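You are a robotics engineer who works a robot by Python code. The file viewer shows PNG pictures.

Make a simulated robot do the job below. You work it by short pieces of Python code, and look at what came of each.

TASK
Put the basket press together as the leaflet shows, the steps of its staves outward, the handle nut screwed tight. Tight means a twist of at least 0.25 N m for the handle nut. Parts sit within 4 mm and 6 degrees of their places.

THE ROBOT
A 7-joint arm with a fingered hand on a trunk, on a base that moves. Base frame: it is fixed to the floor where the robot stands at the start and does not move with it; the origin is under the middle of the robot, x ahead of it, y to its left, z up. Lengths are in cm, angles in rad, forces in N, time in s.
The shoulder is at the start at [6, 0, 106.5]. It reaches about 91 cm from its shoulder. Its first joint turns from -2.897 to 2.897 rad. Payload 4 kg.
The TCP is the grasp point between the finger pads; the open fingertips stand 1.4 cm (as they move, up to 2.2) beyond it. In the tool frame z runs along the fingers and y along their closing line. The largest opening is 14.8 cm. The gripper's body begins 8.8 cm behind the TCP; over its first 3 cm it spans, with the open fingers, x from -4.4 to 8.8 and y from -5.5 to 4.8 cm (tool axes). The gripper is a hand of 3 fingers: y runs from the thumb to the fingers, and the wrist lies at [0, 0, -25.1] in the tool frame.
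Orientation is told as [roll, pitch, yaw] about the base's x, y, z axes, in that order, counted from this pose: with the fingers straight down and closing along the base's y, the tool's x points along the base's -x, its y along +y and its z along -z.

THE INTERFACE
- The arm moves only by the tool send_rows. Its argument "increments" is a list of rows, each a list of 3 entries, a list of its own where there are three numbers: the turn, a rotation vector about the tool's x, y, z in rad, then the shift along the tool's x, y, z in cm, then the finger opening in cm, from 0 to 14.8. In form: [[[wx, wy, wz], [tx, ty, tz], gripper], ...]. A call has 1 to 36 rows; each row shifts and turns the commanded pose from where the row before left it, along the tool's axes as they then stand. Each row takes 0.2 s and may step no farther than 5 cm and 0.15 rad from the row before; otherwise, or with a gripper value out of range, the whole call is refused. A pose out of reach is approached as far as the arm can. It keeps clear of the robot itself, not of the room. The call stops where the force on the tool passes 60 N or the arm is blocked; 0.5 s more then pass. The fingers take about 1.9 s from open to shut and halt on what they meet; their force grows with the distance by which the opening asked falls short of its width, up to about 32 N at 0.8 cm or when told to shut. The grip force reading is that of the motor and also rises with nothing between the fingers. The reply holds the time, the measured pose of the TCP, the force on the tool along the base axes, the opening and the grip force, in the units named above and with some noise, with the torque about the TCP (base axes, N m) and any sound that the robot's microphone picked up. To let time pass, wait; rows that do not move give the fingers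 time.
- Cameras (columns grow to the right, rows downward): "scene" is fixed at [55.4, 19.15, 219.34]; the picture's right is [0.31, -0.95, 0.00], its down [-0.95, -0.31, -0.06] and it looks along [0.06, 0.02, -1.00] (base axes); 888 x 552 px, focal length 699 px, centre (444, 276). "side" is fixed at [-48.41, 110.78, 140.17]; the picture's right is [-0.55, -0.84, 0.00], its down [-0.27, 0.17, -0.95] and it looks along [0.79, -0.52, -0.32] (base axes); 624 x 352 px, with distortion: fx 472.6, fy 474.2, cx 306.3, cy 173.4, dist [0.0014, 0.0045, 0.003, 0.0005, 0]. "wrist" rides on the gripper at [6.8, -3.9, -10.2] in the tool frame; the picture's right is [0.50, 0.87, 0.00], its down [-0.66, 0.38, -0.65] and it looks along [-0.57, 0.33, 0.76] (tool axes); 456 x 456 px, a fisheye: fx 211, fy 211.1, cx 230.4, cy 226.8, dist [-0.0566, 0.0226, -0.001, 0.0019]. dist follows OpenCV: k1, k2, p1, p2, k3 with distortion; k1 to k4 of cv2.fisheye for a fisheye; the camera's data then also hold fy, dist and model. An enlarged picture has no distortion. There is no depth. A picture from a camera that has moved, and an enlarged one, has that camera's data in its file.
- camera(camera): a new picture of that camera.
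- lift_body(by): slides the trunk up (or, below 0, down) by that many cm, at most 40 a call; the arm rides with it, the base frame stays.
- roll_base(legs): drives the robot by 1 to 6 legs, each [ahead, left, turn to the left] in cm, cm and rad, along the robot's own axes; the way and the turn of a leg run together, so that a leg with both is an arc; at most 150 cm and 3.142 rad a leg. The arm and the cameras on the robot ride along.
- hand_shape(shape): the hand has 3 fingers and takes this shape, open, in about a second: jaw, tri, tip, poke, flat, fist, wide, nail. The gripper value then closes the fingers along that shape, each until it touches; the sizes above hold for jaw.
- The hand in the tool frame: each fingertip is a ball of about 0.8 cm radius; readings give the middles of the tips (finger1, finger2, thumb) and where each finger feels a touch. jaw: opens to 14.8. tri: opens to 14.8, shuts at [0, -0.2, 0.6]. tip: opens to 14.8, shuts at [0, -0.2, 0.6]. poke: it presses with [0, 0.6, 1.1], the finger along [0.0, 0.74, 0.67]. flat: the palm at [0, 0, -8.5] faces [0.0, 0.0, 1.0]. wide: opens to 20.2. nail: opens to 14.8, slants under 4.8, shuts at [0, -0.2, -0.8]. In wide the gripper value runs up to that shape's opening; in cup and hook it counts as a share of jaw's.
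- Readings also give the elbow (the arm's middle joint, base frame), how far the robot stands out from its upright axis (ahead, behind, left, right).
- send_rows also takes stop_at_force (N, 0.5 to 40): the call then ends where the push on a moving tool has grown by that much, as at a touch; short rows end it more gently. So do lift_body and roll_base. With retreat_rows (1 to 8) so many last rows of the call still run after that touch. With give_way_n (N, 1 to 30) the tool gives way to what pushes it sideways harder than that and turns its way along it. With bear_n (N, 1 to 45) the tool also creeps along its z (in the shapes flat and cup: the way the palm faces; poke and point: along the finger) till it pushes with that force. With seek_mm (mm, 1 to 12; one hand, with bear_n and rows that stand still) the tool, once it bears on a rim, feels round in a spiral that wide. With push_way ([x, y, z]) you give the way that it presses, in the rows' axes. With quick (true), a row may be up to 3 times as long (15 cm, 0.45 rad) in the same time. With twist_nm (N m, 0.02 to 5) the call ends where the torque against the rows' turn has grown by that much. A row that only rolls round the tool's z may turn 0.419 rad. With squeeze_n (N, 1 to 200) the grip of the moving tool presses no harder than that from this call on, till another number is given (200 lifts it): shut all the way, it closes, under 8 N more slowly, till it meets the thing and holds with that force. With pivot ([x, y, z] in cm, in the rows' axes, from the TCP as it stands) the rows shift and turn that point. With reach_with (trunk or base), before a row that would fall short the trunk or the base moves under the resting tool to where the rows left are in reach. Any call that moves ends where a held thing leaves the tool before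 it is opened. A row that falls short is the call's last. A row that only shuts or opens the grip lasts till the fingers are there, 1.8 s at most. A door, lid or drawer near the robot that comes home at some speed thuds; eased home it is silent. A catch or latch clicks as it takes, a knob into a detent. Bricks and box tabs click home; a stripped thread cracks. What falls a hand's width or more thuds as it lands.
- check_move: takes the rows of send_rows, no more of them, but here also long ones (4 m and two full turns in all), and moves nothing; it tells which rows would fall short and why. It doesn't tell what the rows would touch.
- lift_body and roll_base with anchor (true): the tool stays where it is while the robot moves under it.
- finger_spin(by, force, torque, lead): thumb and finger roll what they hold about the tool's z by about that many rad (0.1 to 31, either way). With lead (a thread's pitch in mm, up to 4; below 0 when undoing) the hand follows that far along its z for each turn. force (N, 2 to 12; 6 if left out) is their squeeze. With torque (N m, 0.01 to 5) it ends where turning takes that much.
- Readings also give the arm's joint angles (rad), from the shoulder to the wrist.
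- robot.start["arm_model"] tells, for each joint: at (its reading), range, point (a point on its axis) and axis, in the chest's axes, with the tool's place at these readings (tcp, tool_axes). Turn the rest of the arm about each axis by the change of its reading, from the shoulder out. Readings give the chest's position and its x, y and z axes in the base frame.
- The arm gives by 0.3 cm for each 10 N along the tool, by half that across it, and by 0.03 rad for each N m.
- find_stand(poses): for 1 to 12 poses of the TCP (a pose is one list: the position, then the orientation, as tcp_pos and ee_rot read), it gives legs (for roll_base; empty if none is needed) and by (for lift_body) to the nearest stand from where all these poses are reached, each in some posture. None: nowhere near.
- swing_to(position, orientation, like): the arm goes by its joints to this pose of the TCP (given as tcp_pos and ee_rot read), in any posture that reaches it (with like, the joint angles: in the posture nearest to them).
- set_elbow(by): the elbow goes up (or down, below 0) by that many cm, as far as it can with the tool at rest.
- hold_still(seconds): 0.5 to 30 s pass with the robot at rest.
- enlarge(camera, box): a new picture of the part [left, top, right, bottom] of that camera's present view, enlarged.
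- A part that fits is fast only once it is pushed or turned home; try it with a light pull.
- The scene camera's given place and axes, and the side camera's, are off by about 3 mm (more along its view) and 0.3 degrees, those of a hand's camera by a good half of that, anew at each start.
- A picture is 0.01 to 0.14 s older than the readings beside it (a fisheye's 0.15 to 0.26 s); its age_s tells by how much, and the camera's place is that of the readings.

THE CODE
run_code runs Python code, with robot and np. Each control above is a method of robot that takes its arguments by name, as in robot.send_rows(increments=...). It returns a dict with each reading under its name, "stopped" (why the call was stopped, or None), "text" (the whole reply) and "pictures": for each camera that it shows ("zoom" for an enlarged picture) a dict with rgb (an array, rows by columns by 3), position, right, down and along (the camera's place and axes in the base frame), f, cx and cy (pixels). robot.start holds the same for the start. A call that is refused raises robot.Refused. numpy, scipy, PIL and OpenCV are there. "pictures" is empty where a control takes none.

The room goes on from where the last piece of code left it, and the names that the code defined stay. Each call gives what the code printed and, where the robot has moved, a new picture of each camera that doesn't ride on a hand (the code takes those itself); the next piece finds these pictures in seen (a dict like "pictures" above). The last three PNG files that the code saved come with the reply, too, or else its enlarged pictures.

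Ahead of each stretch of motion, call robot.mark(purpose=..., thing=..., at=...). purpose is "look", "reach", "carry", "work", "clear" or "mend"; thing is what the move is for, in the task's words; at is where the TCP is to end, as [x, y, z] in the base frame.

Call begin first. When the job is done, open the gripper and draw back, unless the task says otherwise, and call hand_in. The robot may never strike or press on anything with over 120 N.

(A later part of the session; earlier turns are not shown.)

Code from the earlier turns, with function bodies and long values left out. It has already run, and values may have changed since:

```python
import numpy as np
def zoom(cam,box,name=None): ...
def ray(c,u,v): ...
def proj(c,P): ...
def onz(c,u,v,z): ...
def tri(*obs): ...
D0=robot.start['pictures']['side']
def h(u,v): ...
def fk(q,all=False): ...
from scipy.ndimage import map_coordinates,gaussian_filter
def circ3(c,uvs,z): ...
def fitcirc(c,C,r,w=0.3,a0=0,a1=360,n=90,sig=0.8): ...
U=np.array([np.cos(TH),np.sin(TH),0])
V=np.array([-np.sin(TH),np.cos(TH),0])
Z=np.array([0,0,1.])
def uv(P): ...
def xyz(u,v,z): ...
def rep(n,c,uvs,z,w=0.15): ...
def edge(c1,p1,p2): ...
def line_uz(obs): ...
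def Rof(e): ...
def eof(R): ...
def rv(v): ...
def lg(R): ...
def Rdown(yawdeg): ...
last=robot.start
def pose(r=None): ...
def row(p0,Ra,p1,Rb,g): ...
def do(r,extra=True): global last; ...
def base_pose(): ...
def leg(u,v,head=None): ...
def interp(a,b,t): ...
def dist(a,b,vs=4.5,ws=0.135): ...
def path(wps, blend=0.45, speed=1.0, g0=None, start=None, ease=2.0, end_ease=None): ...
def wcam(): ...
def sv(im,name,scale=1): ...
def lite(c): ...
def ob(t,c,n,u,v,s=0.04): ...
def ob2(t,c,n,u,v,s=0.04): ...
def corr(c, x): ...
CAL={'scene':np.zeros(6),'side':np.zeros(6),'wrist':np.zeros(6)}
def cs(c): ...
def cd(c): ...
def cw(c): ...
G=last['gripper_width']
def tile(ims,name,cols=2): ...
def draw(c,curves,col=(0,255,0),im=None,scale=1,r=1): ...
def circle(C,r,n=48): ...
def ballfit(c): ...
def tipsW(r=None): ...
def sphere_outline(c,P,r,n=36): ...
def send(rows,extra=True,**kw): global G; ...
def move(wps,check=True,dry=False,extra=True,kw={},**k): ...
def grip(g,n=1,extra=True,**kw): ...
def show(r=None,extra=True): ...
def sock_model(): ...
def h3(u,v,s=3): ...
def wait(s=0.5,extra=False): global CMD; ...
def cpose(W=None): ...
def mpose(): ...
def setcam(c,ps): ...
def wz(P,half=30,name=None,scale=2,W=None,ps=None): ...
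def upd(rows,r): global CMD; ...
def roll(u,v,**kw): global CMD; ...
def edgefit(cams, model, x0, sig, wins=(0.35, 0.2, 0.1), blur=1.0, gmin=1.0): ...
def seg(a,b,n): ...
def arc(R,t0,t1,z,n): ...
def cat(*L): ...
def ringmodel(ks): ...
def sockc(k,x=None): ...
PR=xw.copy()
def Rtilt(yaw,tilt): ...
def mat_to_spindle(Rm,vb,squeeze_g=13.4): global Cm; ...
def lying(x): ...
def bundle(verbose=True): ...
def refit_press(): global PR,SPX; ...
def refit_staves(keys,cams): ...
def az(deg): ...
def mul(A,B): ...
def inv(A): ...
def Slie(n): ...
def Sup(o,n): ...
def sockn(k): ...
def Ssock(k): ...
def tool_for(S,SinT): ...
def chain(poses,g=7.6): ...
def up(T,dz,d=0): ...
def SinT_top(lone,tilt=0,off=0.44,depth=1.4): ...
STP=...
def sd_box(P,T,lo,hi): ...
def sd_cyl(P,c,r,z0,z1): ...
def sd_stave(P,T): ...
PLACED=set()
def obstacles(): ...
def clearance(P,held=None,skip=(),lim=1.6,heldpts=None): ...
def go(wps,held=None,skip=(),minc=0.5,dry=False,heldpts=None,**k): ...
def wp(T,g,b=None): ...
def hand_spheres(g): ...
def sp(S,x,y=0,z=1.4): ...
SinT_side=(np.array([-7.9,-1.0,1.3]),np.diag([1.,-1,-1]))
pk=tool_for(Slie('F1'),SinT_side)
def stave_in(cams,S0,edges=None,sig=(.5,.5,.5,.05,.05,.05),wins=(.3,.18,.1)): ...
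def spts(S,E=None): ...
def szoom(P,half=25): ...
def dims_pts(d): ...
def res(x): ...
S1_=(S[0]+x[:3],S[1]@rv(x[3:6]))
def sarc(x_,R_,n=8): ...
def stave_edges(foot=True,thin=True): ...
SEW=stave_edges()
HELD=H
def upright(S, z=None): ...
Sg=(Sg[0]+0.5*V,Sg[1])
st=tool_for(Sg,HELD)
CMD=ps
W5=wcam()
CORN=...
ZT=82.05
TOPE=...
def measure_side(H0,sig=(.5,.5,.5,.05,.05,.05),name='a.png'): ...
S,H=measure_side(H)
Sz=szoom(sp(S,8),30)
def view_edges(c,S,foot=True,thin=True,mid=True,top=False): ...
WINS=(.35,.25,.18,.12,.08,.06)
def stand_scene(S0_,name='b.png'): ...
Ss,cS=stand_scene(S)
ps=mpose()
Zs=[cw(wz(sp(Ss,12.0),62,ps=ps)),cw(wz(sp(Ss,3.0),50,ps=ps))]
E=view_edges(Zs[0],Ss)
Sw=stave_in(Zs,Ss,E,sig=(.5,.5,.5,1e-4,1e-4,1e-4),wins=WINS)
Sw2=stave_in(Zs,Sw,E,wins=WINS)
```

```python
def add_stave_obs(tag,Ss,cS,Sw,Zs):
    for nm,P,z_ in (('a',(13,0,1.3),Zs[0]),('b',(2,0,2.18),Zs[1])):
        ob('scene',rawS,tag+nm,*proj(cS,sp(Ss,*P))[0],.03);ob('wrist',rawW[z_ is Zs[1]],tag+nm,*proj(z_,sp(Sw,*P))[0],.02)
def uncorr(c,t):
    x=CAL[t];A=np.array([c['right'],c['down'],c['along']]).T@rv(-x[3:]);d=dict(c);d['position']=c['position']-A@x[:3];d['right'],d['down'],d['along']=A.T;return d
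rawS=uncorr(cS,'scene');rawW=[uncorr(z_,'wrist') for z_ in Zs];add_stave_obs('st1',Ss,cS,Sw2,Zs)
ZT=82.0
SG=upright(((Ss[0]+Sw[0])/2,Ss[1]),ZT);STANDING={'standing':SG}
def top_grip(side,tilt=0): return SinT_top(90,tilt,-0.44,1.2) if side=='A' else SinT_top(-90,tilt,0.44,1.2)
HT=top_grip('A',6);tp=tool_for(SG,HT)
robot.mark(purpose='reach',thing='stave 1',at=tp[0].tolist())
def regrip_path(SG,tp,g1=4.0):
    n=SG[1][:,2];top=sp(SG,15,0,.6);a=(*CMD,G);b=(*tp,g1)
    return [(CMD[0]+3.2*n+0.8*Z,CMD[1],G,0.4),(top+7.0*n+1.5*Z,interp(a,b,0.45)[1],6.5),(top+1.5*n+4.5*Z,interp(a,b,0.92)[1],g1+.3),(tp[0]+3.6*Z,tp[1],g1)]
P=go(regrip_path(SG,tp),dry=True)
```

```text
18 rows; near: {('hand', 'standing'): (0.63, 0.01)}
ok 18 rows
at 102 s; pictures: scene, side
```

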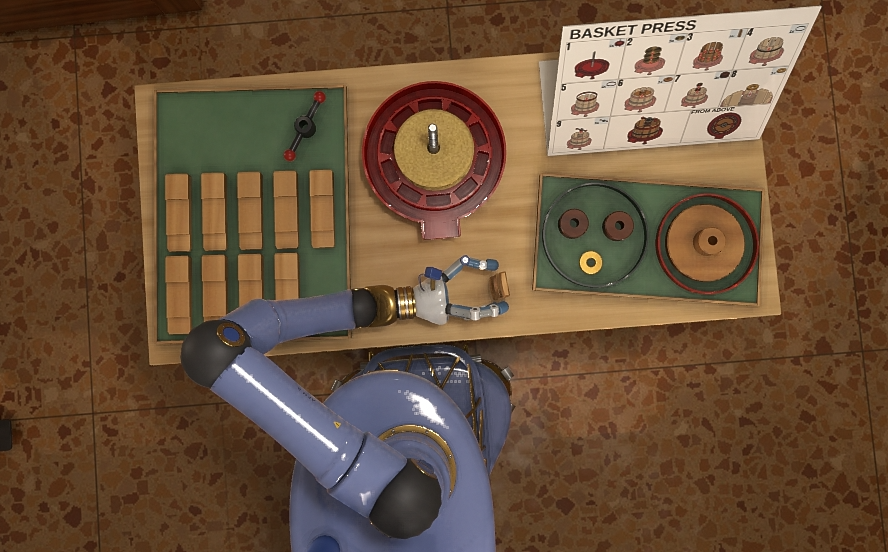

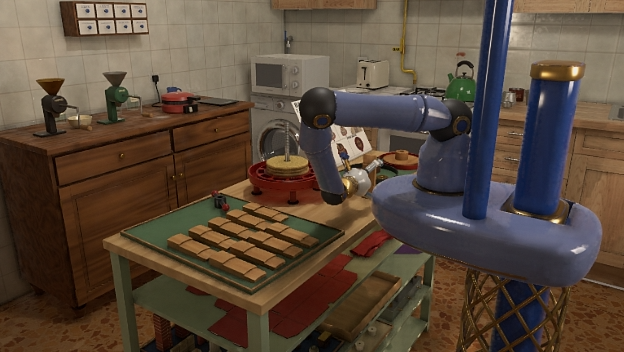

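```python
def prof(P,name):
    f=obstacles()[name];out=[]
    for p,R,g in P:
        H=hand_spheres(g);out.append(round(float((f(p+H[:,:3]@R.T)-H[:,3]).min()),1))
    return out
pf=prof(P,'standing');print(pf)
if min(pf[3:])>0.95:
    go(regrip_path(SG,tp));wait(0.5)
    ps=mpose();Zs=[cw(wz(sp(SG,12.5,0,0),50,ps=ps)),cw(wz(sp(SG,4.0,0,0),36,ps=ps))]
    FLAT=np.array([[14.5,2.2,0],[14.5,-2.2,0],[.3,2.2,0],[.3,-2.2,0],[15,1.9,.2],[15,-1.9,.2]])
    tile([draw(z_,[FLAT@SG[1].T+SG[0],spts(SG,TOPE)],scale=1.5) for z_ in Zs],'a.png')
```

```text
[0.5, 1.2, 2.5, 2.4, 2.3, 2.5, 2.3, 2.1, 2.0, 2.0, 2.1, 2.2, 2.3, 2.5, 2.7, 3.0, 2.8, 1.9, 1.6]
18 rows; near: {('hand', 'standing'): (0.63, 0.01)}
t 106.3 | uv [ 63.39 -13.7   99.48] rot [0.107, 0.003, 0.486] F [0.5, -0.4, 0.5] T [0.0, -0.01, 0.02] w 4.08 gf 0.1 
  tips [[2.47, 1.4, 0.67], [-2.42, 1.4, 0.64], [-0.05, -2.83, 0.56]] q [0.168, 0.337, -0.49, 2.121, 0.321, 0.824, -2.541] chest [ 26.68   4.88 115.18] head -0.2
   at [ 63.38 -13.72  99.35] meas-cmd [ 0.01 -0.14 -0.05] [ 2.  1. -4.] mrad
t 106.8 | uv [ 63.35 -13.71  99.52] rot [0.105, 0.003, 0.486] F [0.2, 0.2, -0.4] T [0.02, 0.05, 0.01] w 4.1 gf 0.1 
  >> mean force : [-0.1, -0.16, -0.12]
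at 107 s; pictures: scene, side, a.png
```

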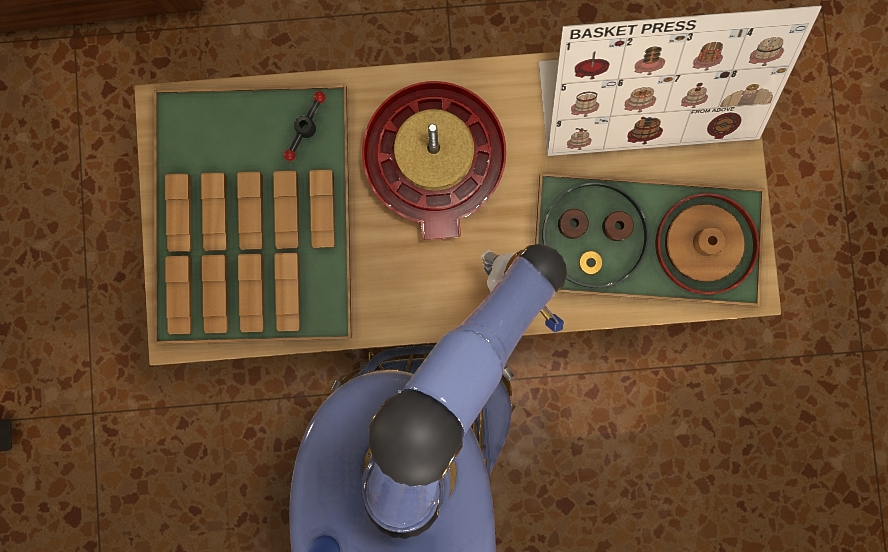

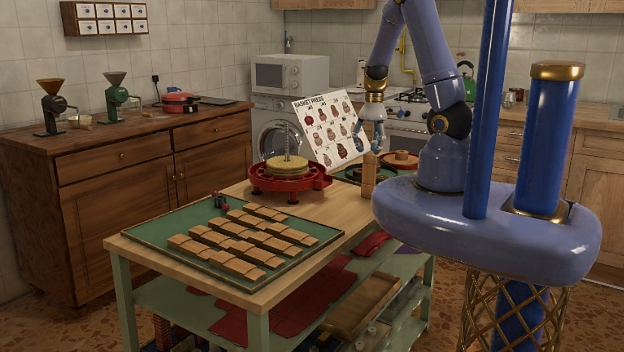

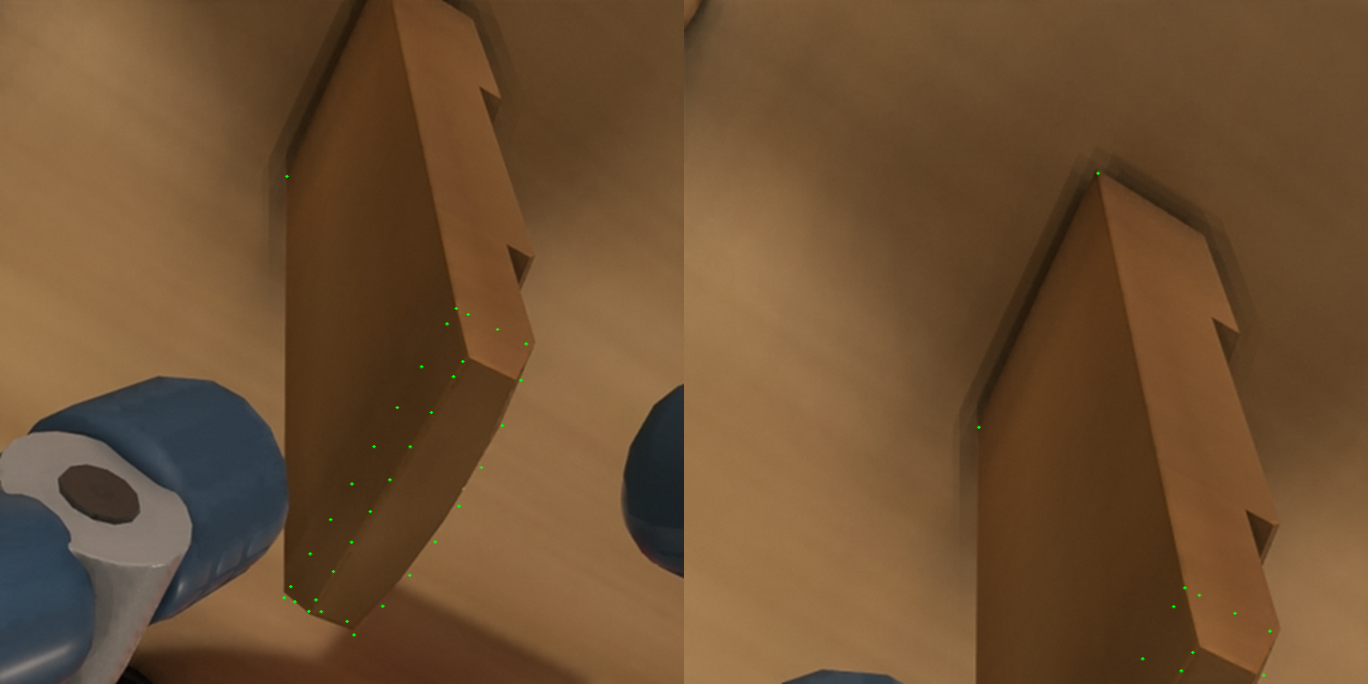

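```python
def view_edges(c,S,foot=True,thin=True,mid=True,top=False):
    q=S[1].T@(c['position']-S[0]);L=[];xt=14.3 if thin else 11.5
    if q[2]>1:
        for s in (1,-1):
            if q[1]*s>2.25: L+=[seg([0.7,2.2*s,0],[xt,2.2*s,0],16)]
            if q[1]*s<=2.25 or (q[1]*s-2.2)>0.35*abs(q[2]):
                L+=[seg([0.7,2.2*s,1.94],[4.8,2.2*s,1.94],6),seg([6.0,2.2*s,1.48],[11.5,2.2*s,1.48],8)]
                if thin: L+=[seg([12.6,2.2*s,1.04],[14.3,2.2*s,1.04],4)]
        L+=[sarc(5.0,10.23)]
        if mid: L+=[sarc(11.9,9.35)]
        if foot: L+=[sarc(0.3,10.23)]
    else:
        for s in (1,-1):
            L+=[seg([0.7,2.2*s,0],[xt,2.2*s,0],16)]
            if q[1]*s>2.6:
                L+=[seg([0.7,2.2*s,1.94],[4.8,2.2*s,1.94],6),seg([6.5,2.2*s,1.48],[11.5,2.2*s,1.48],6),seg([5,2.2*s,1.52],[5,2.2*s,1.9],3),seg([11.9,2.2*s,1.08],[11.9,2.2*s,1.3],2)]
                if foot: L+=[seg([.3,2.2*s,.15],[.3,2.2*s,1.8],6)]
        if foot: L+=[seg([.3,-2,0],[.3,2,0],8)]
    if top: L+=[seg([14.5,-2,0],[14.5,2,0],12),seg([14.5,2.2,.15],[14.5,2.2,.9],4),seg([14.5,-2.2,.15],[14.5,-2.2,.9],4)]
    return cat(*L)
Sw=stave_in(Zs,SG,view_edges(Zs[0],SG),sig=(.5,.5,.5,.05,1e-4,1e-4),wins=WINS);print(uv(Sw[0]),uv(SG[0]))
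SG=upright(((SG[0]+Sw[0])/2,SG[1]),ZT);tp=tool_for(SG,HT)
move([wp(tp,3.4)],speed=0.35)
grip(0.0,n=2,squeeze_n=12)
def measure_top(H0,name='a.png',sig=(.4,.5,.5,.06,.06,.04),wins=(.5,.35,.25,.18,.12,.08,.06),ps=None):
    ps=ps or mpose();W5=wcam();S=mul(ps,H0)
    Zs=[cw(wz(sp(S,11,0,.6),42,W=W5,ps=ps)),cw(wz(sp(S,2.0,0,1),30,W=W5,ps=ps))];E=view_edges(Zs[0],S,thin=False)
    S=stave_in(Zs,S,E,sig=sig,wins=wins);H=mul(inv(ps),S)
    print('   foot',uv(S[0]),'axis',uv(S[1][:,0]).round(3).tolist(),'n az',np.degrees(np.arctan2(*uv(S[1][:,2])[1::-1])).round(1))
    if name: tile([draw(z_,[spts(S,E)],scale=1.25) for z_ in Zs],name)
    return S,H,Zs
wait(0.5)
S,H,_=measure_top(mul(inv(mpose()),SG))
```

```text
stave fit: shift [ 0.01 -0.05 -0.03] turn deg [ 0.15 -0.   -0.  ] res 0.004 112
[ 63.43 -14.63  82.01] [ 63.47 -14.6   82.  ]
t 108.0 | uv [ 63.59 -13.65  95.6 ] rot [0.107, 0.003, 0.486] F [-0.8, 0.6, 0.3] T [0.0, 0.0, 0.02] w 3.54 gf 0.1 
  tips [[2.08, 1.19, 0.46], [-2.11, 1.13, 0.53], [0.01, -2.5, 0.53]] q [0.176, 0.428, -0.482, 2.145, 0.414, 0.73, -2.625] chest [ 26.7    4.87 115.19] head -0.2
   at [ 63.58 -13.63  95.6 ] meas-cmd [ 0.24 -0.03 -0.2 ] [ 1.  3. -2.] mrad
t 109.5 | uv [ 63.56 -13.64  95.6 ] rot [0.105, 0.003, 0.486] F [0.0, 0.7, 0.4] T [-0.02, 0.01, -0.02] w 1.64 gf 11.7 
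  tips [[0.7, 0.84, 0.28], [-0.6, 0.75, 0.29], [-0.05, -1.72, 0.57]] q [0.176, 0.428, -0.482, 2.147, 0.414, 0.728, -2.625] chest [ 26.69   4.88 115.19] head -0.2
  >> mean force : [0.19, -0.09, 0.17]
  >> touch : [[0.5, 0.26, 0.3], [-0.4, 0.36, 0.3], [-0.01, -1.05, 0.49]]
   at [ 63.55 -13.63  95.6 ] meas-cmd [ 0.08 -0.02 -0.1 ] [-1.  1. -1.] mrad
t 110.0 | uv [ 63.56 -13.66  95.61] rot [0.105, 0.003, 0.486] F [-0.1, -0.3, -0.2] T [0.0, 0.0, 0.02] w 1.59 gf 12.1 
  >> mean force : [-0.43, -0.28, 0.2]
  >> touch : [[0.56, 0.16, 0.38], [-0.53, 0.14, 0.42], [-0.03, -1.22, 0.5]]
   stave fit: shift [-0.12 -0.19  0.18] turn deg [-3.64  4.82 -0.88] res 0.02 32
   foot [ 63.25 -13.81  81.82] axis [-0.01, -0.085, 0.996] n az 92.0
at 110 s; pictures: scene, side, a.png
```

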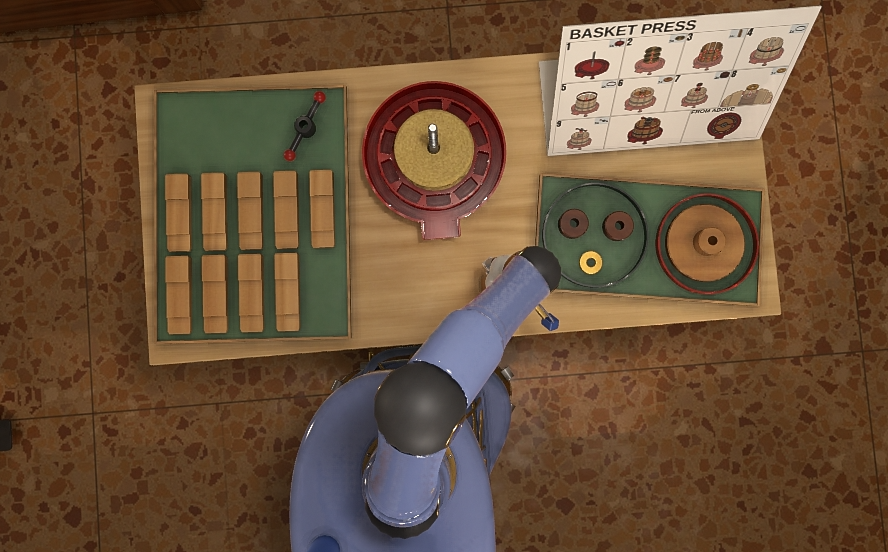

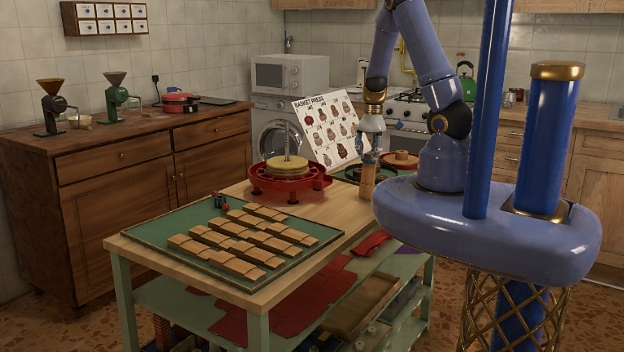

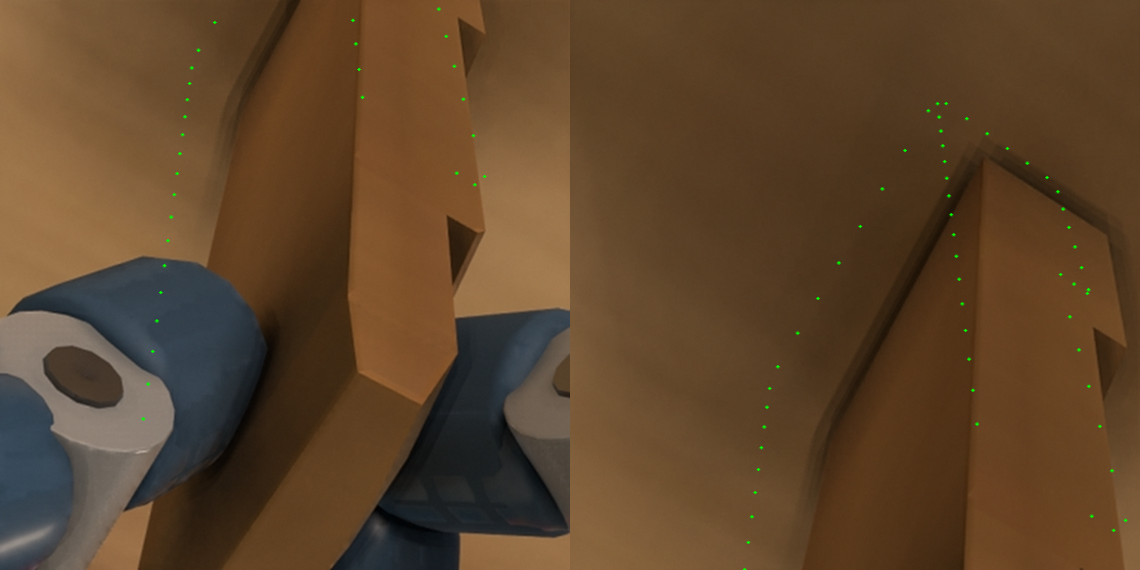

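```python
def escore(cams,P,T,blur=1.2):
    tot=0;cnt=0
    for c in cams:
        if '_im' not in c: c['_im']=gaussian_filter(np.sqrt(c['rgb'].astype(float)*255),(blur,blur,0))
        im=c['_im'];q=proj(c,P);t=proj(c,P+0.02*T)-q;t/=np.linalg.norm(t,axis=1)[:,None];n=np.c_[-t[:,1],t[:,0]]
        ok=(q.min(1)>4)&(q[:,0]<im.shape[1]-5)&(q[:,1]<im.shape[0]-5)
        if not ok.any(): continue
        a=q[ok]+2*n[ok];b=q[ok]-2*n[ok]
        d=np.stack([map_coordinates(im[...,k],a.T[::-1],order=1)-map_coordinates(im[...,k],b.T[::-1],order=1) for k in range(3)],1)
        tot+=np.minimum(np.linalg.norm(d,axis=1),15).sum();cnt+=ok.sum()
    return tot/max(cnt,1)
import io,contextlib
def swing(S,dy,dz,xp=13.5):
    c=np.array([xp,0,.6]);R=S[1]@rv(np.radians([0,dy,dz]));return (S[0]+S[1]@c-R@c,R)
def multifit(Zs,S,E,starts,xp=13.5,sig=(.3,.4,.4,.05,.04,.04)):
    best=[]
    for dy,dz in starts:
        with contextlib.redirect_stdout(io.StringIO()):
            try: S1=stave_in(Zs,swing(S,dy,dz,xp),E,sig=sig,wins=WINS)
            except Exception as ex: continue
        best.append((escore(Zs,spts(S1,E),E[1]@S1[1].T),dy,dz,S1))
    best.sort(key=lambda b:-b[0]);print('   scores',[(round(b[0],1),b[1],b[2]) for b in best[:4]]);return best[0][3]
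def measure_top(H0,name='a.png',starts=((0,0),(1.5,0),(-1.5,0),(0,1.5),(0,-1.5)),ps=None):
    ps=ps or mpose();W5=wcam();S=mul(ps,H0)
    Zs=[cw(wz(sp(S,9.5,0,.6),42,W=W5,ps=ps)),cw(wz(sp(S,2.0,0,1),34,W=W5,ps=ps))];E=view_edges(Zs[0],S,thin=False)
    S=multifit(Zs,S,E,starts);H=mul(inv(ps),S)
    print('   foot',uv(S[0]),'axis',uv(S[1][:,0]).round(3).tolist(),'n az',np.degrees(np.arctan2(*uv(S[1][:,2])[1::-1])).round(1),'| in tool: grip',(H[0]+H[1]@[13.5,0,.6]),'axis',H[1][:,0].round(3).tolist())
    if name: tile([draw(z_,[spts(S,E)],scale=1.25) for z_ in Zs],name)
    return S,H,Zs
S,H,_=measure_top(top_grip('A',0),starts=[(a,b) for a in (-6,-4,-2,0,2,4,6) for b in (-2,0,2)])
q=proj(cd(D0),sp(S,9))[0];Dh=zoom('side',[q[0]-45,q[1]-32,q[0]+45,q[1]+32]);sv(draw(cd(Dh),[STP@S[1].T+S[0]],scale=1.5),'b.png')
```

```text
scores [(np.float64(13.8), 4, 2), (np.float64(13.7), 4, -2), (np.float64(13.7), 4, 0), (np.float64(13.7), 2, 2)]
   foot [ 63.4 -12.8  82.2] axis [0.006, -0.15, 0.989] n az 95.6 | in tool: grip [ 0.18 -0.58 -0.09] axis [0.01, -0.045, -0.999]
at 110 s; pictures: a.png, b.png
```

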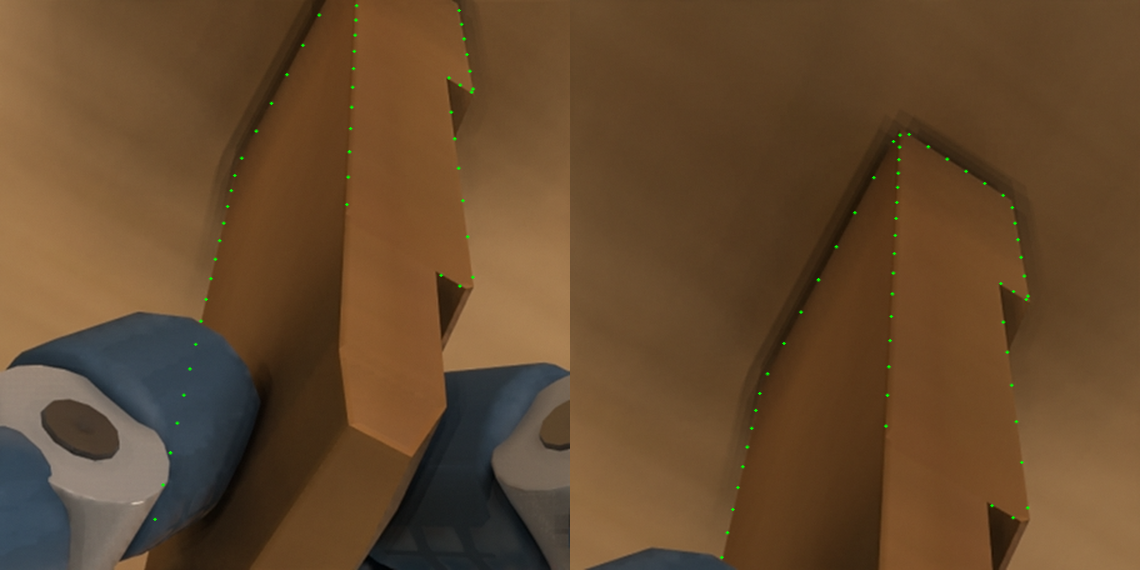

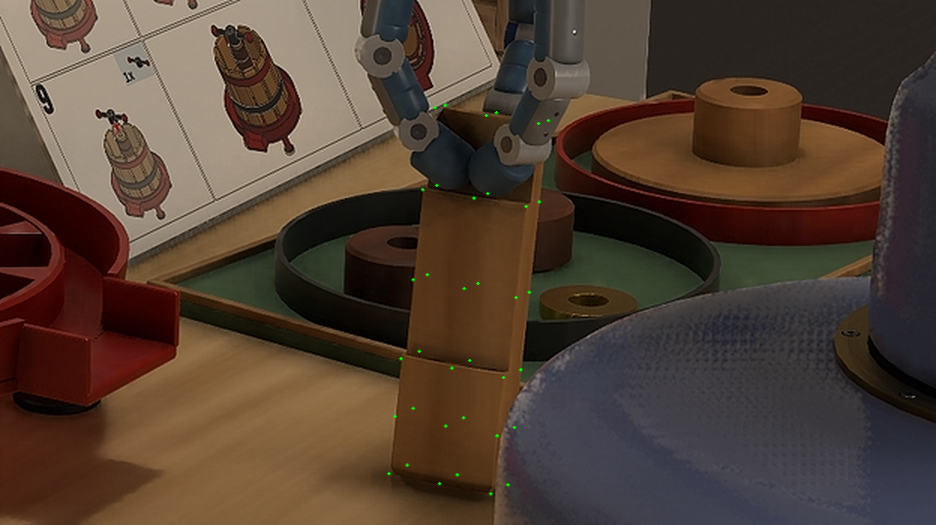

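```python
HELD=H;print(uv(np.array(last['chest position'])),last['trunk travel left (down, up)'])
def wdist(T):
    ch=np.array(last['chest position']);sh=ch+6*np.array(last['chest axes'][0]);return round(float(np.linalg.norm(T[0]-25.1*T[1][:,2]-sh)),2)
for k in (9,0,1):
    ins=tool_for(Ssock(k),HELD);print(k,[wdist(up(ins,d)) for d in (0,2.2,3,6)],chain([up(CMD,10),up(ins,7,-6*U),up(ins,2.4),ins],0).split('\n')[0][:150])
```

```text
[ 26.69   4.87 115.19] [-58.7, 0.3]
9 [66.24, 66.63, 66.79, 67.48] every row is in reach
0 [68.51, 68.89, 69.04, 69.71] would fall short: row 3, 4 (row 3: the arm is stretched; short by 3.7 cm and 0.0 rad; no clear posture reaches the last pose from here; it does with t
1 [67.43, 67.82, 67.97, 68.65] would fall short: row 3, 4 (row 3: the arm is stretched; short by 1.9 cm and 0.0 rad; no clear posture reaches the last pose from here; it does with t
at 110 s; pictures: scene, side
```

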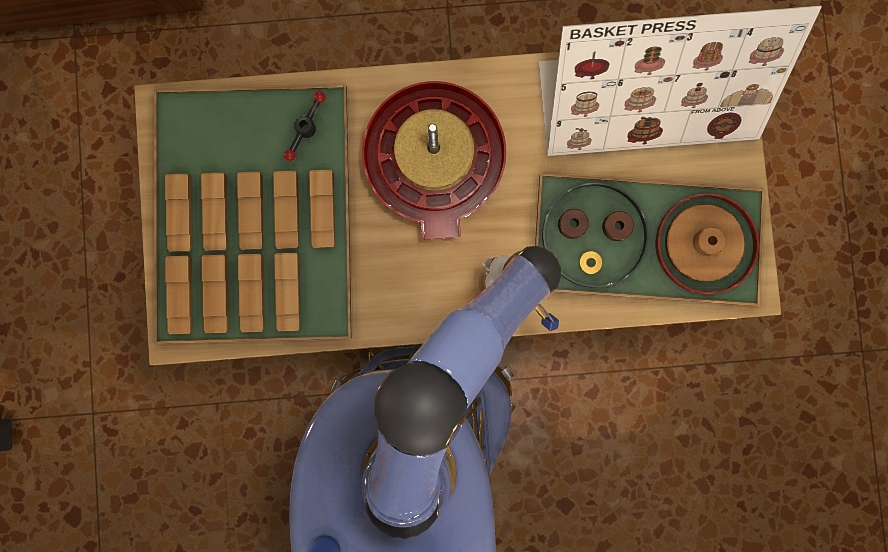

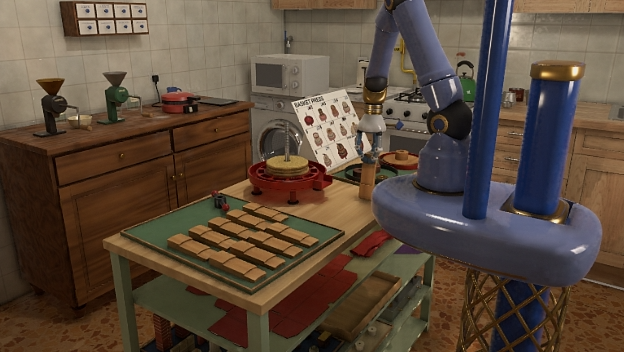

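```python
STANDING={}
def lean(S,deg,toward):
    if not deg: return S
    ax=np.cross(Z,toward);ax/=np.linalg.norm(ax);R=rv(ax*np.radians(deg));c=sp(S,0.9,0,1.1)
    return (c+R@(S[0]-c),R@S[1])
def Starget(k,deg=0):
    ch=np.array(last['chest position']);d=ch-sockc(k);d[2]=0;return lean(Ssock(k),deg,d/np.linalg.norm(d))
k=9;LEAN=2.0
ins=tool_for(Starget(k,LEAN),HELD);print([wdist(up(ins,d)) for d in (0,2.6)])
robot.mark(purpose='carry',thing='stave 1',at=ins[0].tolist())
a=(*CMD,0);b=(*ins,0)
wps=[(CMD[0]+7*Z,interp(a,b,0.05)[1],0),(xyz(78,3,110),interp(a,b,0.6)[1],0),(xyz(91.5,5.5,108.5),interp(a,b,0.95)[1],0),wp(up(ins,2.7),0)]
go(wps,held=HELD,skip=('table','base'),speed=0.8,ease=3)
wait(0.5)
S,H,Zs=measure_top(HELD)
W5=wcam();sv(W5['rgb'],'b.png',1.5)
```

```text
[64.95, 65.43]
17 rows; near: {('held', 'mats'): (-0.18, 0.85)}
Traceback (most recent call last):
  File "code72", line 14, in <module>
    go(wps,held=HELD,skip=('table','base'),speed=0.8,ease=3)
    ~~^^^^^^^^^^^^^^^^^^^^^^^^^^^^^^^^^^^^^^^^^^^^^^^^^^^^^^
  File "code57", line 50, in go
    if any(d<minc for d,_ in c.values()) and not dry: raise RuntimeError('clearance')
                                                      ^^^^^^^^^^^^^^^^^^^^^^^^^^^^^^^
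RuntimeError: clearance
at 110 s; pictures: none, as the robot has not moved
```

```python
wps=[(CMD[0]+7*Z,interp(a,b,0.05)[1],0),(xyz(78,5,109.5),interp(a,b,0.6)[1],0),(xyz(93.2,7.2,107.5),interp(a,b,0.97)[1],0),wp(up(ins,2.7),0)]
go(wps,held=HELD,skip=('table','base'),speed=0.8,ease=3,minc=0.4)
wait(0.5)
S,H,Zs=measure_top(HELD)
W5=wcam();sv(W5['rgb'],'b.png',1.5)
```

```text
17 rows; near: {('held', 'mats'): (0.63, 1.0)}
t 113.9 | uv [ 96.21   2.07 103.72] rot [-0.022, -0.013, -0.54] F [-0.4, 0.2, -0.5] T [0.01, 0.02, -0.01] w 1.66 gf 12.2 
  tips [[0.79, 0.63, 0.28], [-0.65, 0.58, 0.28], [-0.05, -1.72, 0.57]] q [-0.106, 1.096, -0.485, 0.6, 0.405, 1.51, -0.799] chest [ 26.71   4.88 115.15] head -0.2
  >> touch : [[0.71, 0.12, 0.34], [-0.75, 0.1, 0.47], [-0.04, -1.25, 0.52]]
   at [ 96.2    2.05 103.72] meas-cmd [-0.29  0.15  0.1 ] [-3.  2.  2.] mrad
t 114.4 | uv [ 96.22   2.05 103.75] rot [-0.02, -0.014, -0.542] F [-0.7, 0.5, -1.6] T [-0.01, 0.04, 0.0] w 1.66 gf 11.7 
  >> mean force : [0.67, -0.37, -1.21]
  >> touch : [[0.7, 0.19, 0.36], [-0.7, 0.0, 0.48], [0.04, -1.21, 0.47]]
   scores [(np.float64(14.0), 0, -1.5), (np.float64(13.9), 0, 0), (np.float64(13.9), 0, 1.5), (np.float64(13.9), 1.5, 0)]
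   foot [95.69  1.33 90.41] axis [-0.043, 0.009, 0.999] n az 36.5 | in tool: grip [ 0.18 -0.67 -0.14] axis [0.019, -0.05, -0.999]
at 114 s; pictures: scene, side, a.png, b.png
```

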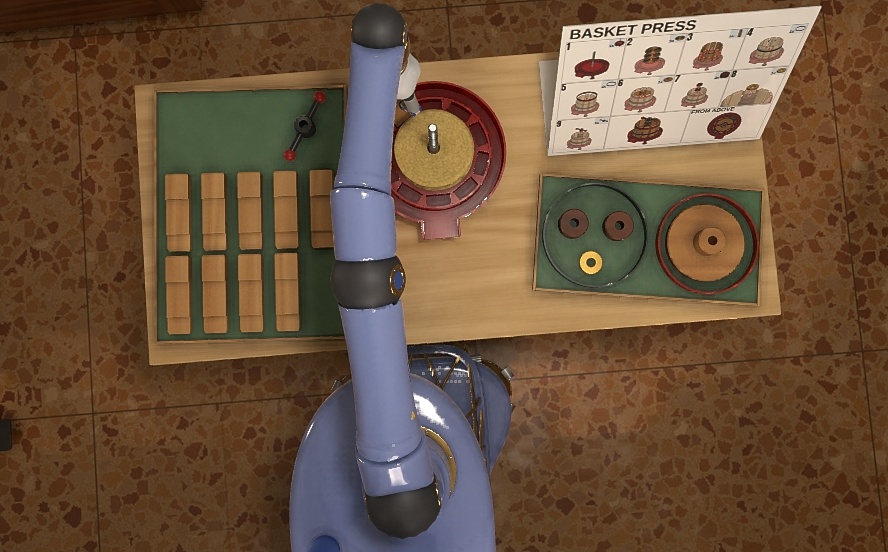

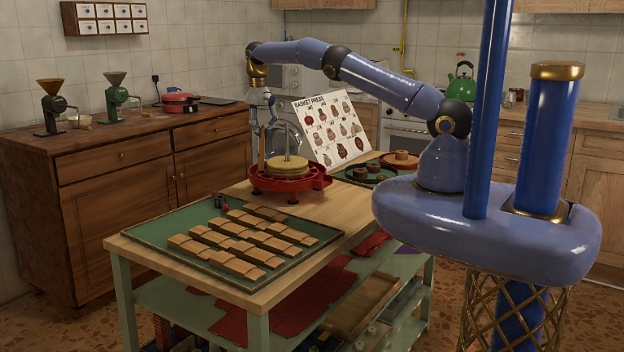

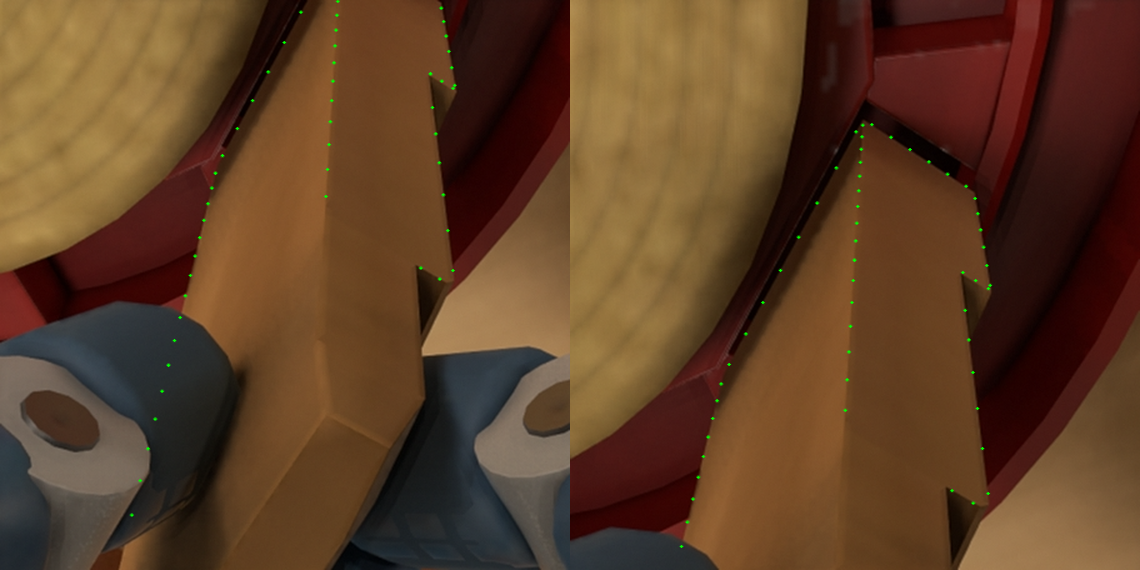

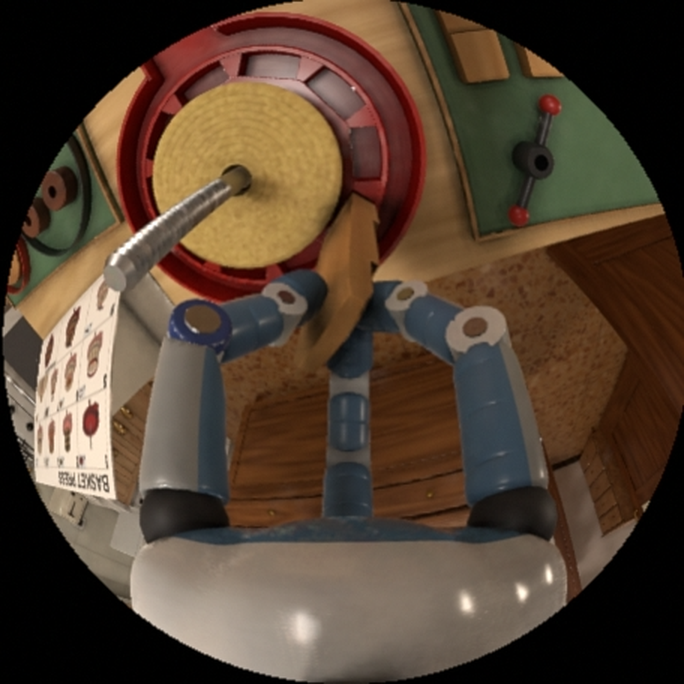

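```python
def ring_here(ks,ps=None,add=True,name=None,sigz=0.15):
    ps=ps or mpose();W5=wcam();ZW={k:wz(sockc(k),30,W=W5,ps=ps) for k in ks}
    xw,e,n=edgefit([cw(z_) for z_ in ZW.values()],ringmodel(ks),PR,[1,1,sigz,.01],wins=(.3,.2,.12,.08));print('   ring',uv(xw[:3]),np.degrees(xw[3]).round(2),e,n,'vs',uv(PR[:3]))
    if add and e<0.03:
        for k in ZW: ob('wrist',ZW[k],f's{k}',*proj(cw(ZW[k]),sockc(k,xw))[0],.03)
    if name: tile([draw(cw(z_),[ringmodel(ks)(xw)[0]]) for z_ in ZW.values()],name,3)
    return xw
def insert(k,H,xw,LEAN,g,fmax=5):
    global CMD
    d=sockc(k,xw)-sockc(k);d[2]=0
    St=Starget(k,LEAN);St=(St[0]+d,St[1]);ins=tool_for(St,H);CMD=mpose()
    foot=mul(CMD,H);print('   foot error (radial,tangential)',((sp(foot,.9,0,1.1)-sp(St,.9,0,1.1))@sockn(k)).round(2),((sp(foot,.9,0,1.1)-sp(St,.9,0,1.1))@np.cross(sockn(k),Z)).round(2))
    ax=St[1][:,0]
    move([wp(up(ins,0,2.15*Z),g),wp(up(ins,0,1.4*Z),g),wp(up(ins,-0.5),g)],speed=0.22,kw=dict(stop_at_force=fmax),extra=False)
    foot=mul(mpose(),H);print('   foot z',sp(foot,0,0,1.1)[2].round(2),'socket floor',(PR[2]-1.8).round(2))
HELD=H
xw=ring_here([6,7,8],name='b.png')
insert(9,HELD,xw,LEAN,0)
wait(0.5)
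S,H,Zs=measure_top(HELD)
```

```text
ring [89.37 -3.49 89.38] 23.1 0.01 192 vs [89.39 -3.49 89.34]
   foot error (radial,tangential) -0.16 -0.12
t 116.6 | uv [ 96.49   1.96 100.95] rot [-0.021, -0.002, -0.534] F [0.0, 0.5, 0.5] T [0.0, -0.01, -0.02] w 1.75 gf 12.4 | STOP: stopped in row 6: the force on the tool changed by as much as was asked; the commanded pose now lies on the row's line, as far along as the tool got
  >> touch : [[0.73, 0.07, 0.47], [-0.76, 0.07, 0.58], [0.04, -1.15, 0.53]]
   foot z 87.64 socket floor 87.54
t 117.1 | uv [ 96.49   1.96 100.96] rot [-0.021, -0.002, -0.534] F [0.2, -0.7, -1.0] T [0.03, 0.03, 0.02] w 1.75 gf 12.2 
  >> mean force : [-0.3, -0.25, -0.18]
  >> touch : [[0.66, 0.12, 0.5], [-0.75, 0.11, 0.55], [-0.01, -1.2, 0.53]]
   scores [(np.float64(13.5), 0, 0), (np.float64(13.5), 0, 1.5), (np.float64(13.4), 1.5, 0), (np.float64(13.4), 0, -1.5)]
   foot [95.94  1.28 87.83] axis [-0.045, 0.012, 0.999] n az 36.8 | in tool: grip [ 0.27 -0.71 -0.35] axis [0.034, -0.05, -0.998]
at 117 s; pictures: scene, side, b.png, a.png
```

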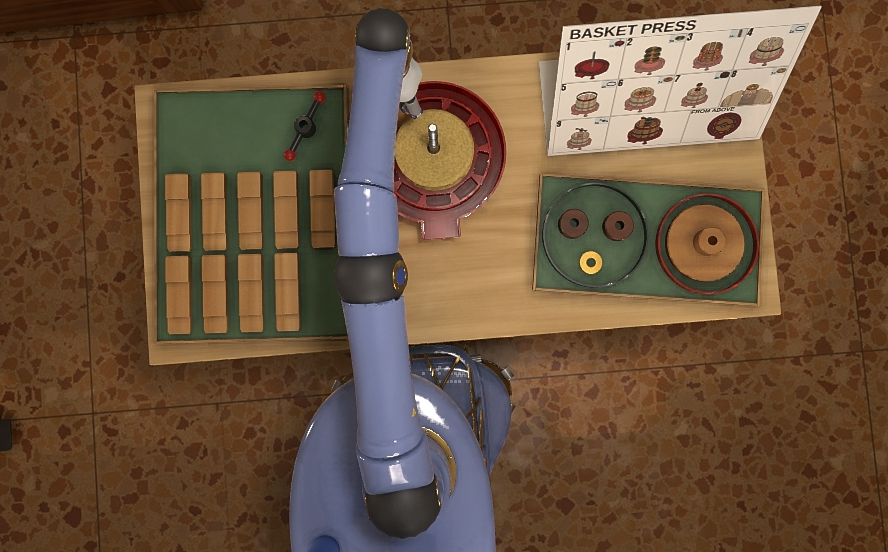

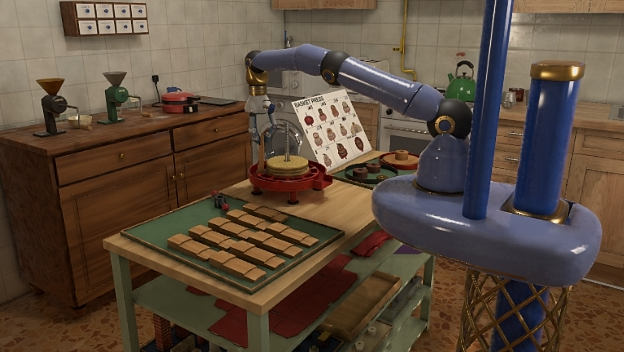

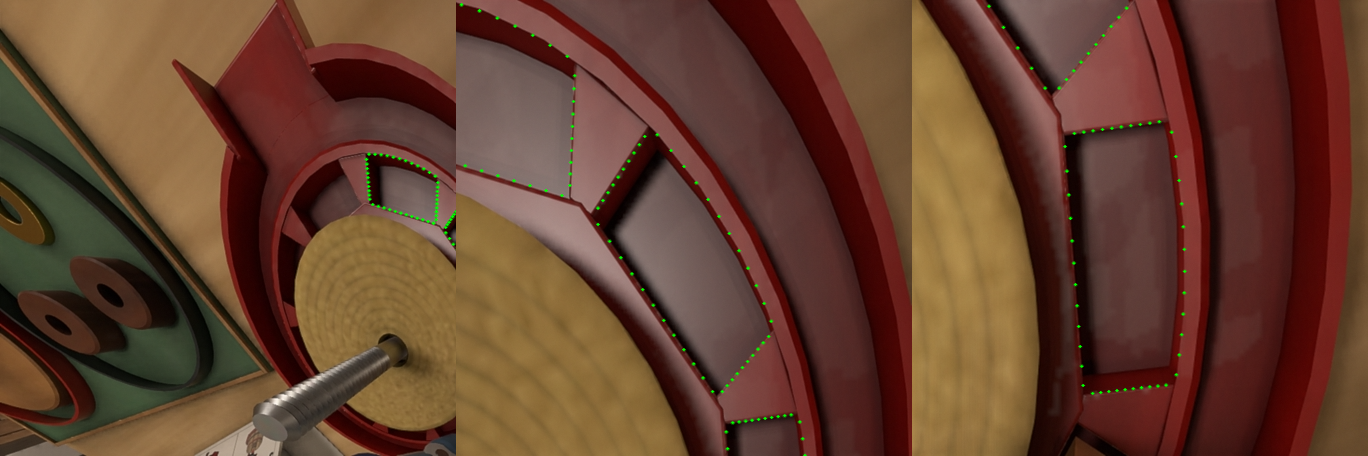

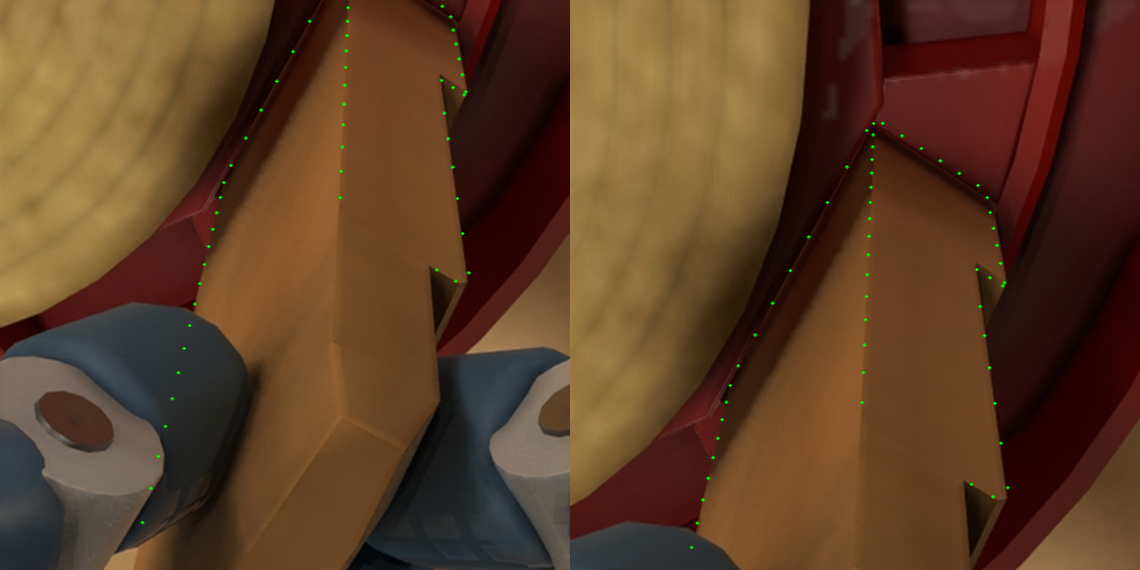

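```python
def release_top(thing):
    robot.mark(purpose='clear',thing=thing,at=(CMD[0]+4*Z).tolist())
    send([[[0,0,0],[0,0,0],g_] for g_ in (2.2,3.0,3.8)],extra=False)
def check_seat(k,name='a.png'):
    ps=mpose();W5=wcam();S=Ssock(k)
    Zs=[cw(wz(sp(S,9.5,0,.6),42,W=W5,ps=ps)),cw(wz(sp(S,4.0,0,1),34,W=W5,ps=ps))];E=view_edges(Zs[0],S,foot=False,thin=True)
    keep=E[0][:,0]>2.2;E=(E[0][keep],E[1][keep])
    S1=multifit(Zs,S,E,[(0,0),(2,0),(-2,0),(0,2),(0,-2)],xp=0.9,sig=(.4,.3,.3,.03,.05,.05));D=mul(inv(S),S1)
    print('   seat',k,'foot (up,tang,rad)',D[0],'turn deg',np.degrees(lg(D[1])))
    if name: tile([draw(z_,[spts(S1,E)]) for z_ in Zs],name)
SinT_side=(np.array([-7.8,-1.0,1.42]),np.diag([1.,-1,-1]))
def approach_pick(n_,thing,via=(),xs=7.8):
    global pk,SinT_side
    SinT_side=(np.array([-xs,-1.0,1.42]),np.diag([1.,-1,-1]));pk=tool_for(Slie(n_),SinT_side)
    robot.mark(purpose='reach',thing=thing,at=pk[0].tolist())
    go(list(via)+[wp(up(pk,11),7.1),wp(up(pk,3.2),7.1)],speed=0.95,extra=False,minc=0.25)
def look_lying(n_):
    ps=mpose();W5=wcam();S=Slie(n_)
    Zs=[cw(wz(sp(S,12.0),58,W=W5,ps=ps)),cw(wz(sp(S,3.5),50,W=W5,ps=ps))];E=view_edges(Zs[0],S,foot=False)
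    S1=stave_in(Zs,S,E,sig=(.5,.5,.001,1e-4,1e-4,.03),wins=(.3,.2,.12,.08));return S1
release_top('stave 1');PLACED.add(9)
check_seat(9)
```

```text
t 118.9 | uv [ 96.51   1.96 100.93] rot [-0.021, -0.002, -0.534] F [0.4, 0.3, -0.1] T [-0.01, -0.01, 0.02] w 3.85 gf 0.1 
  >> mean force : [-0.08, -0.13, -0.06]
   at [ 96.55   2.01 100.94] meas-cmd [ 0.02 -0.   -0.02] [ 0. -0. -0.] mrad
   scores [(np.float64(13.5), 0, 2), (np.float64(13.5), -2, 0), (np.float64(13.5), 0, 0), (np.float64(12.1), 0, -2)]
   seat 9 foot (up,tang,rad) [ 0.03 -0.04 -0.03] turn deg [-0.85  0.08 -0.25]
at 119 s; pictures: scene, side, a.png
```

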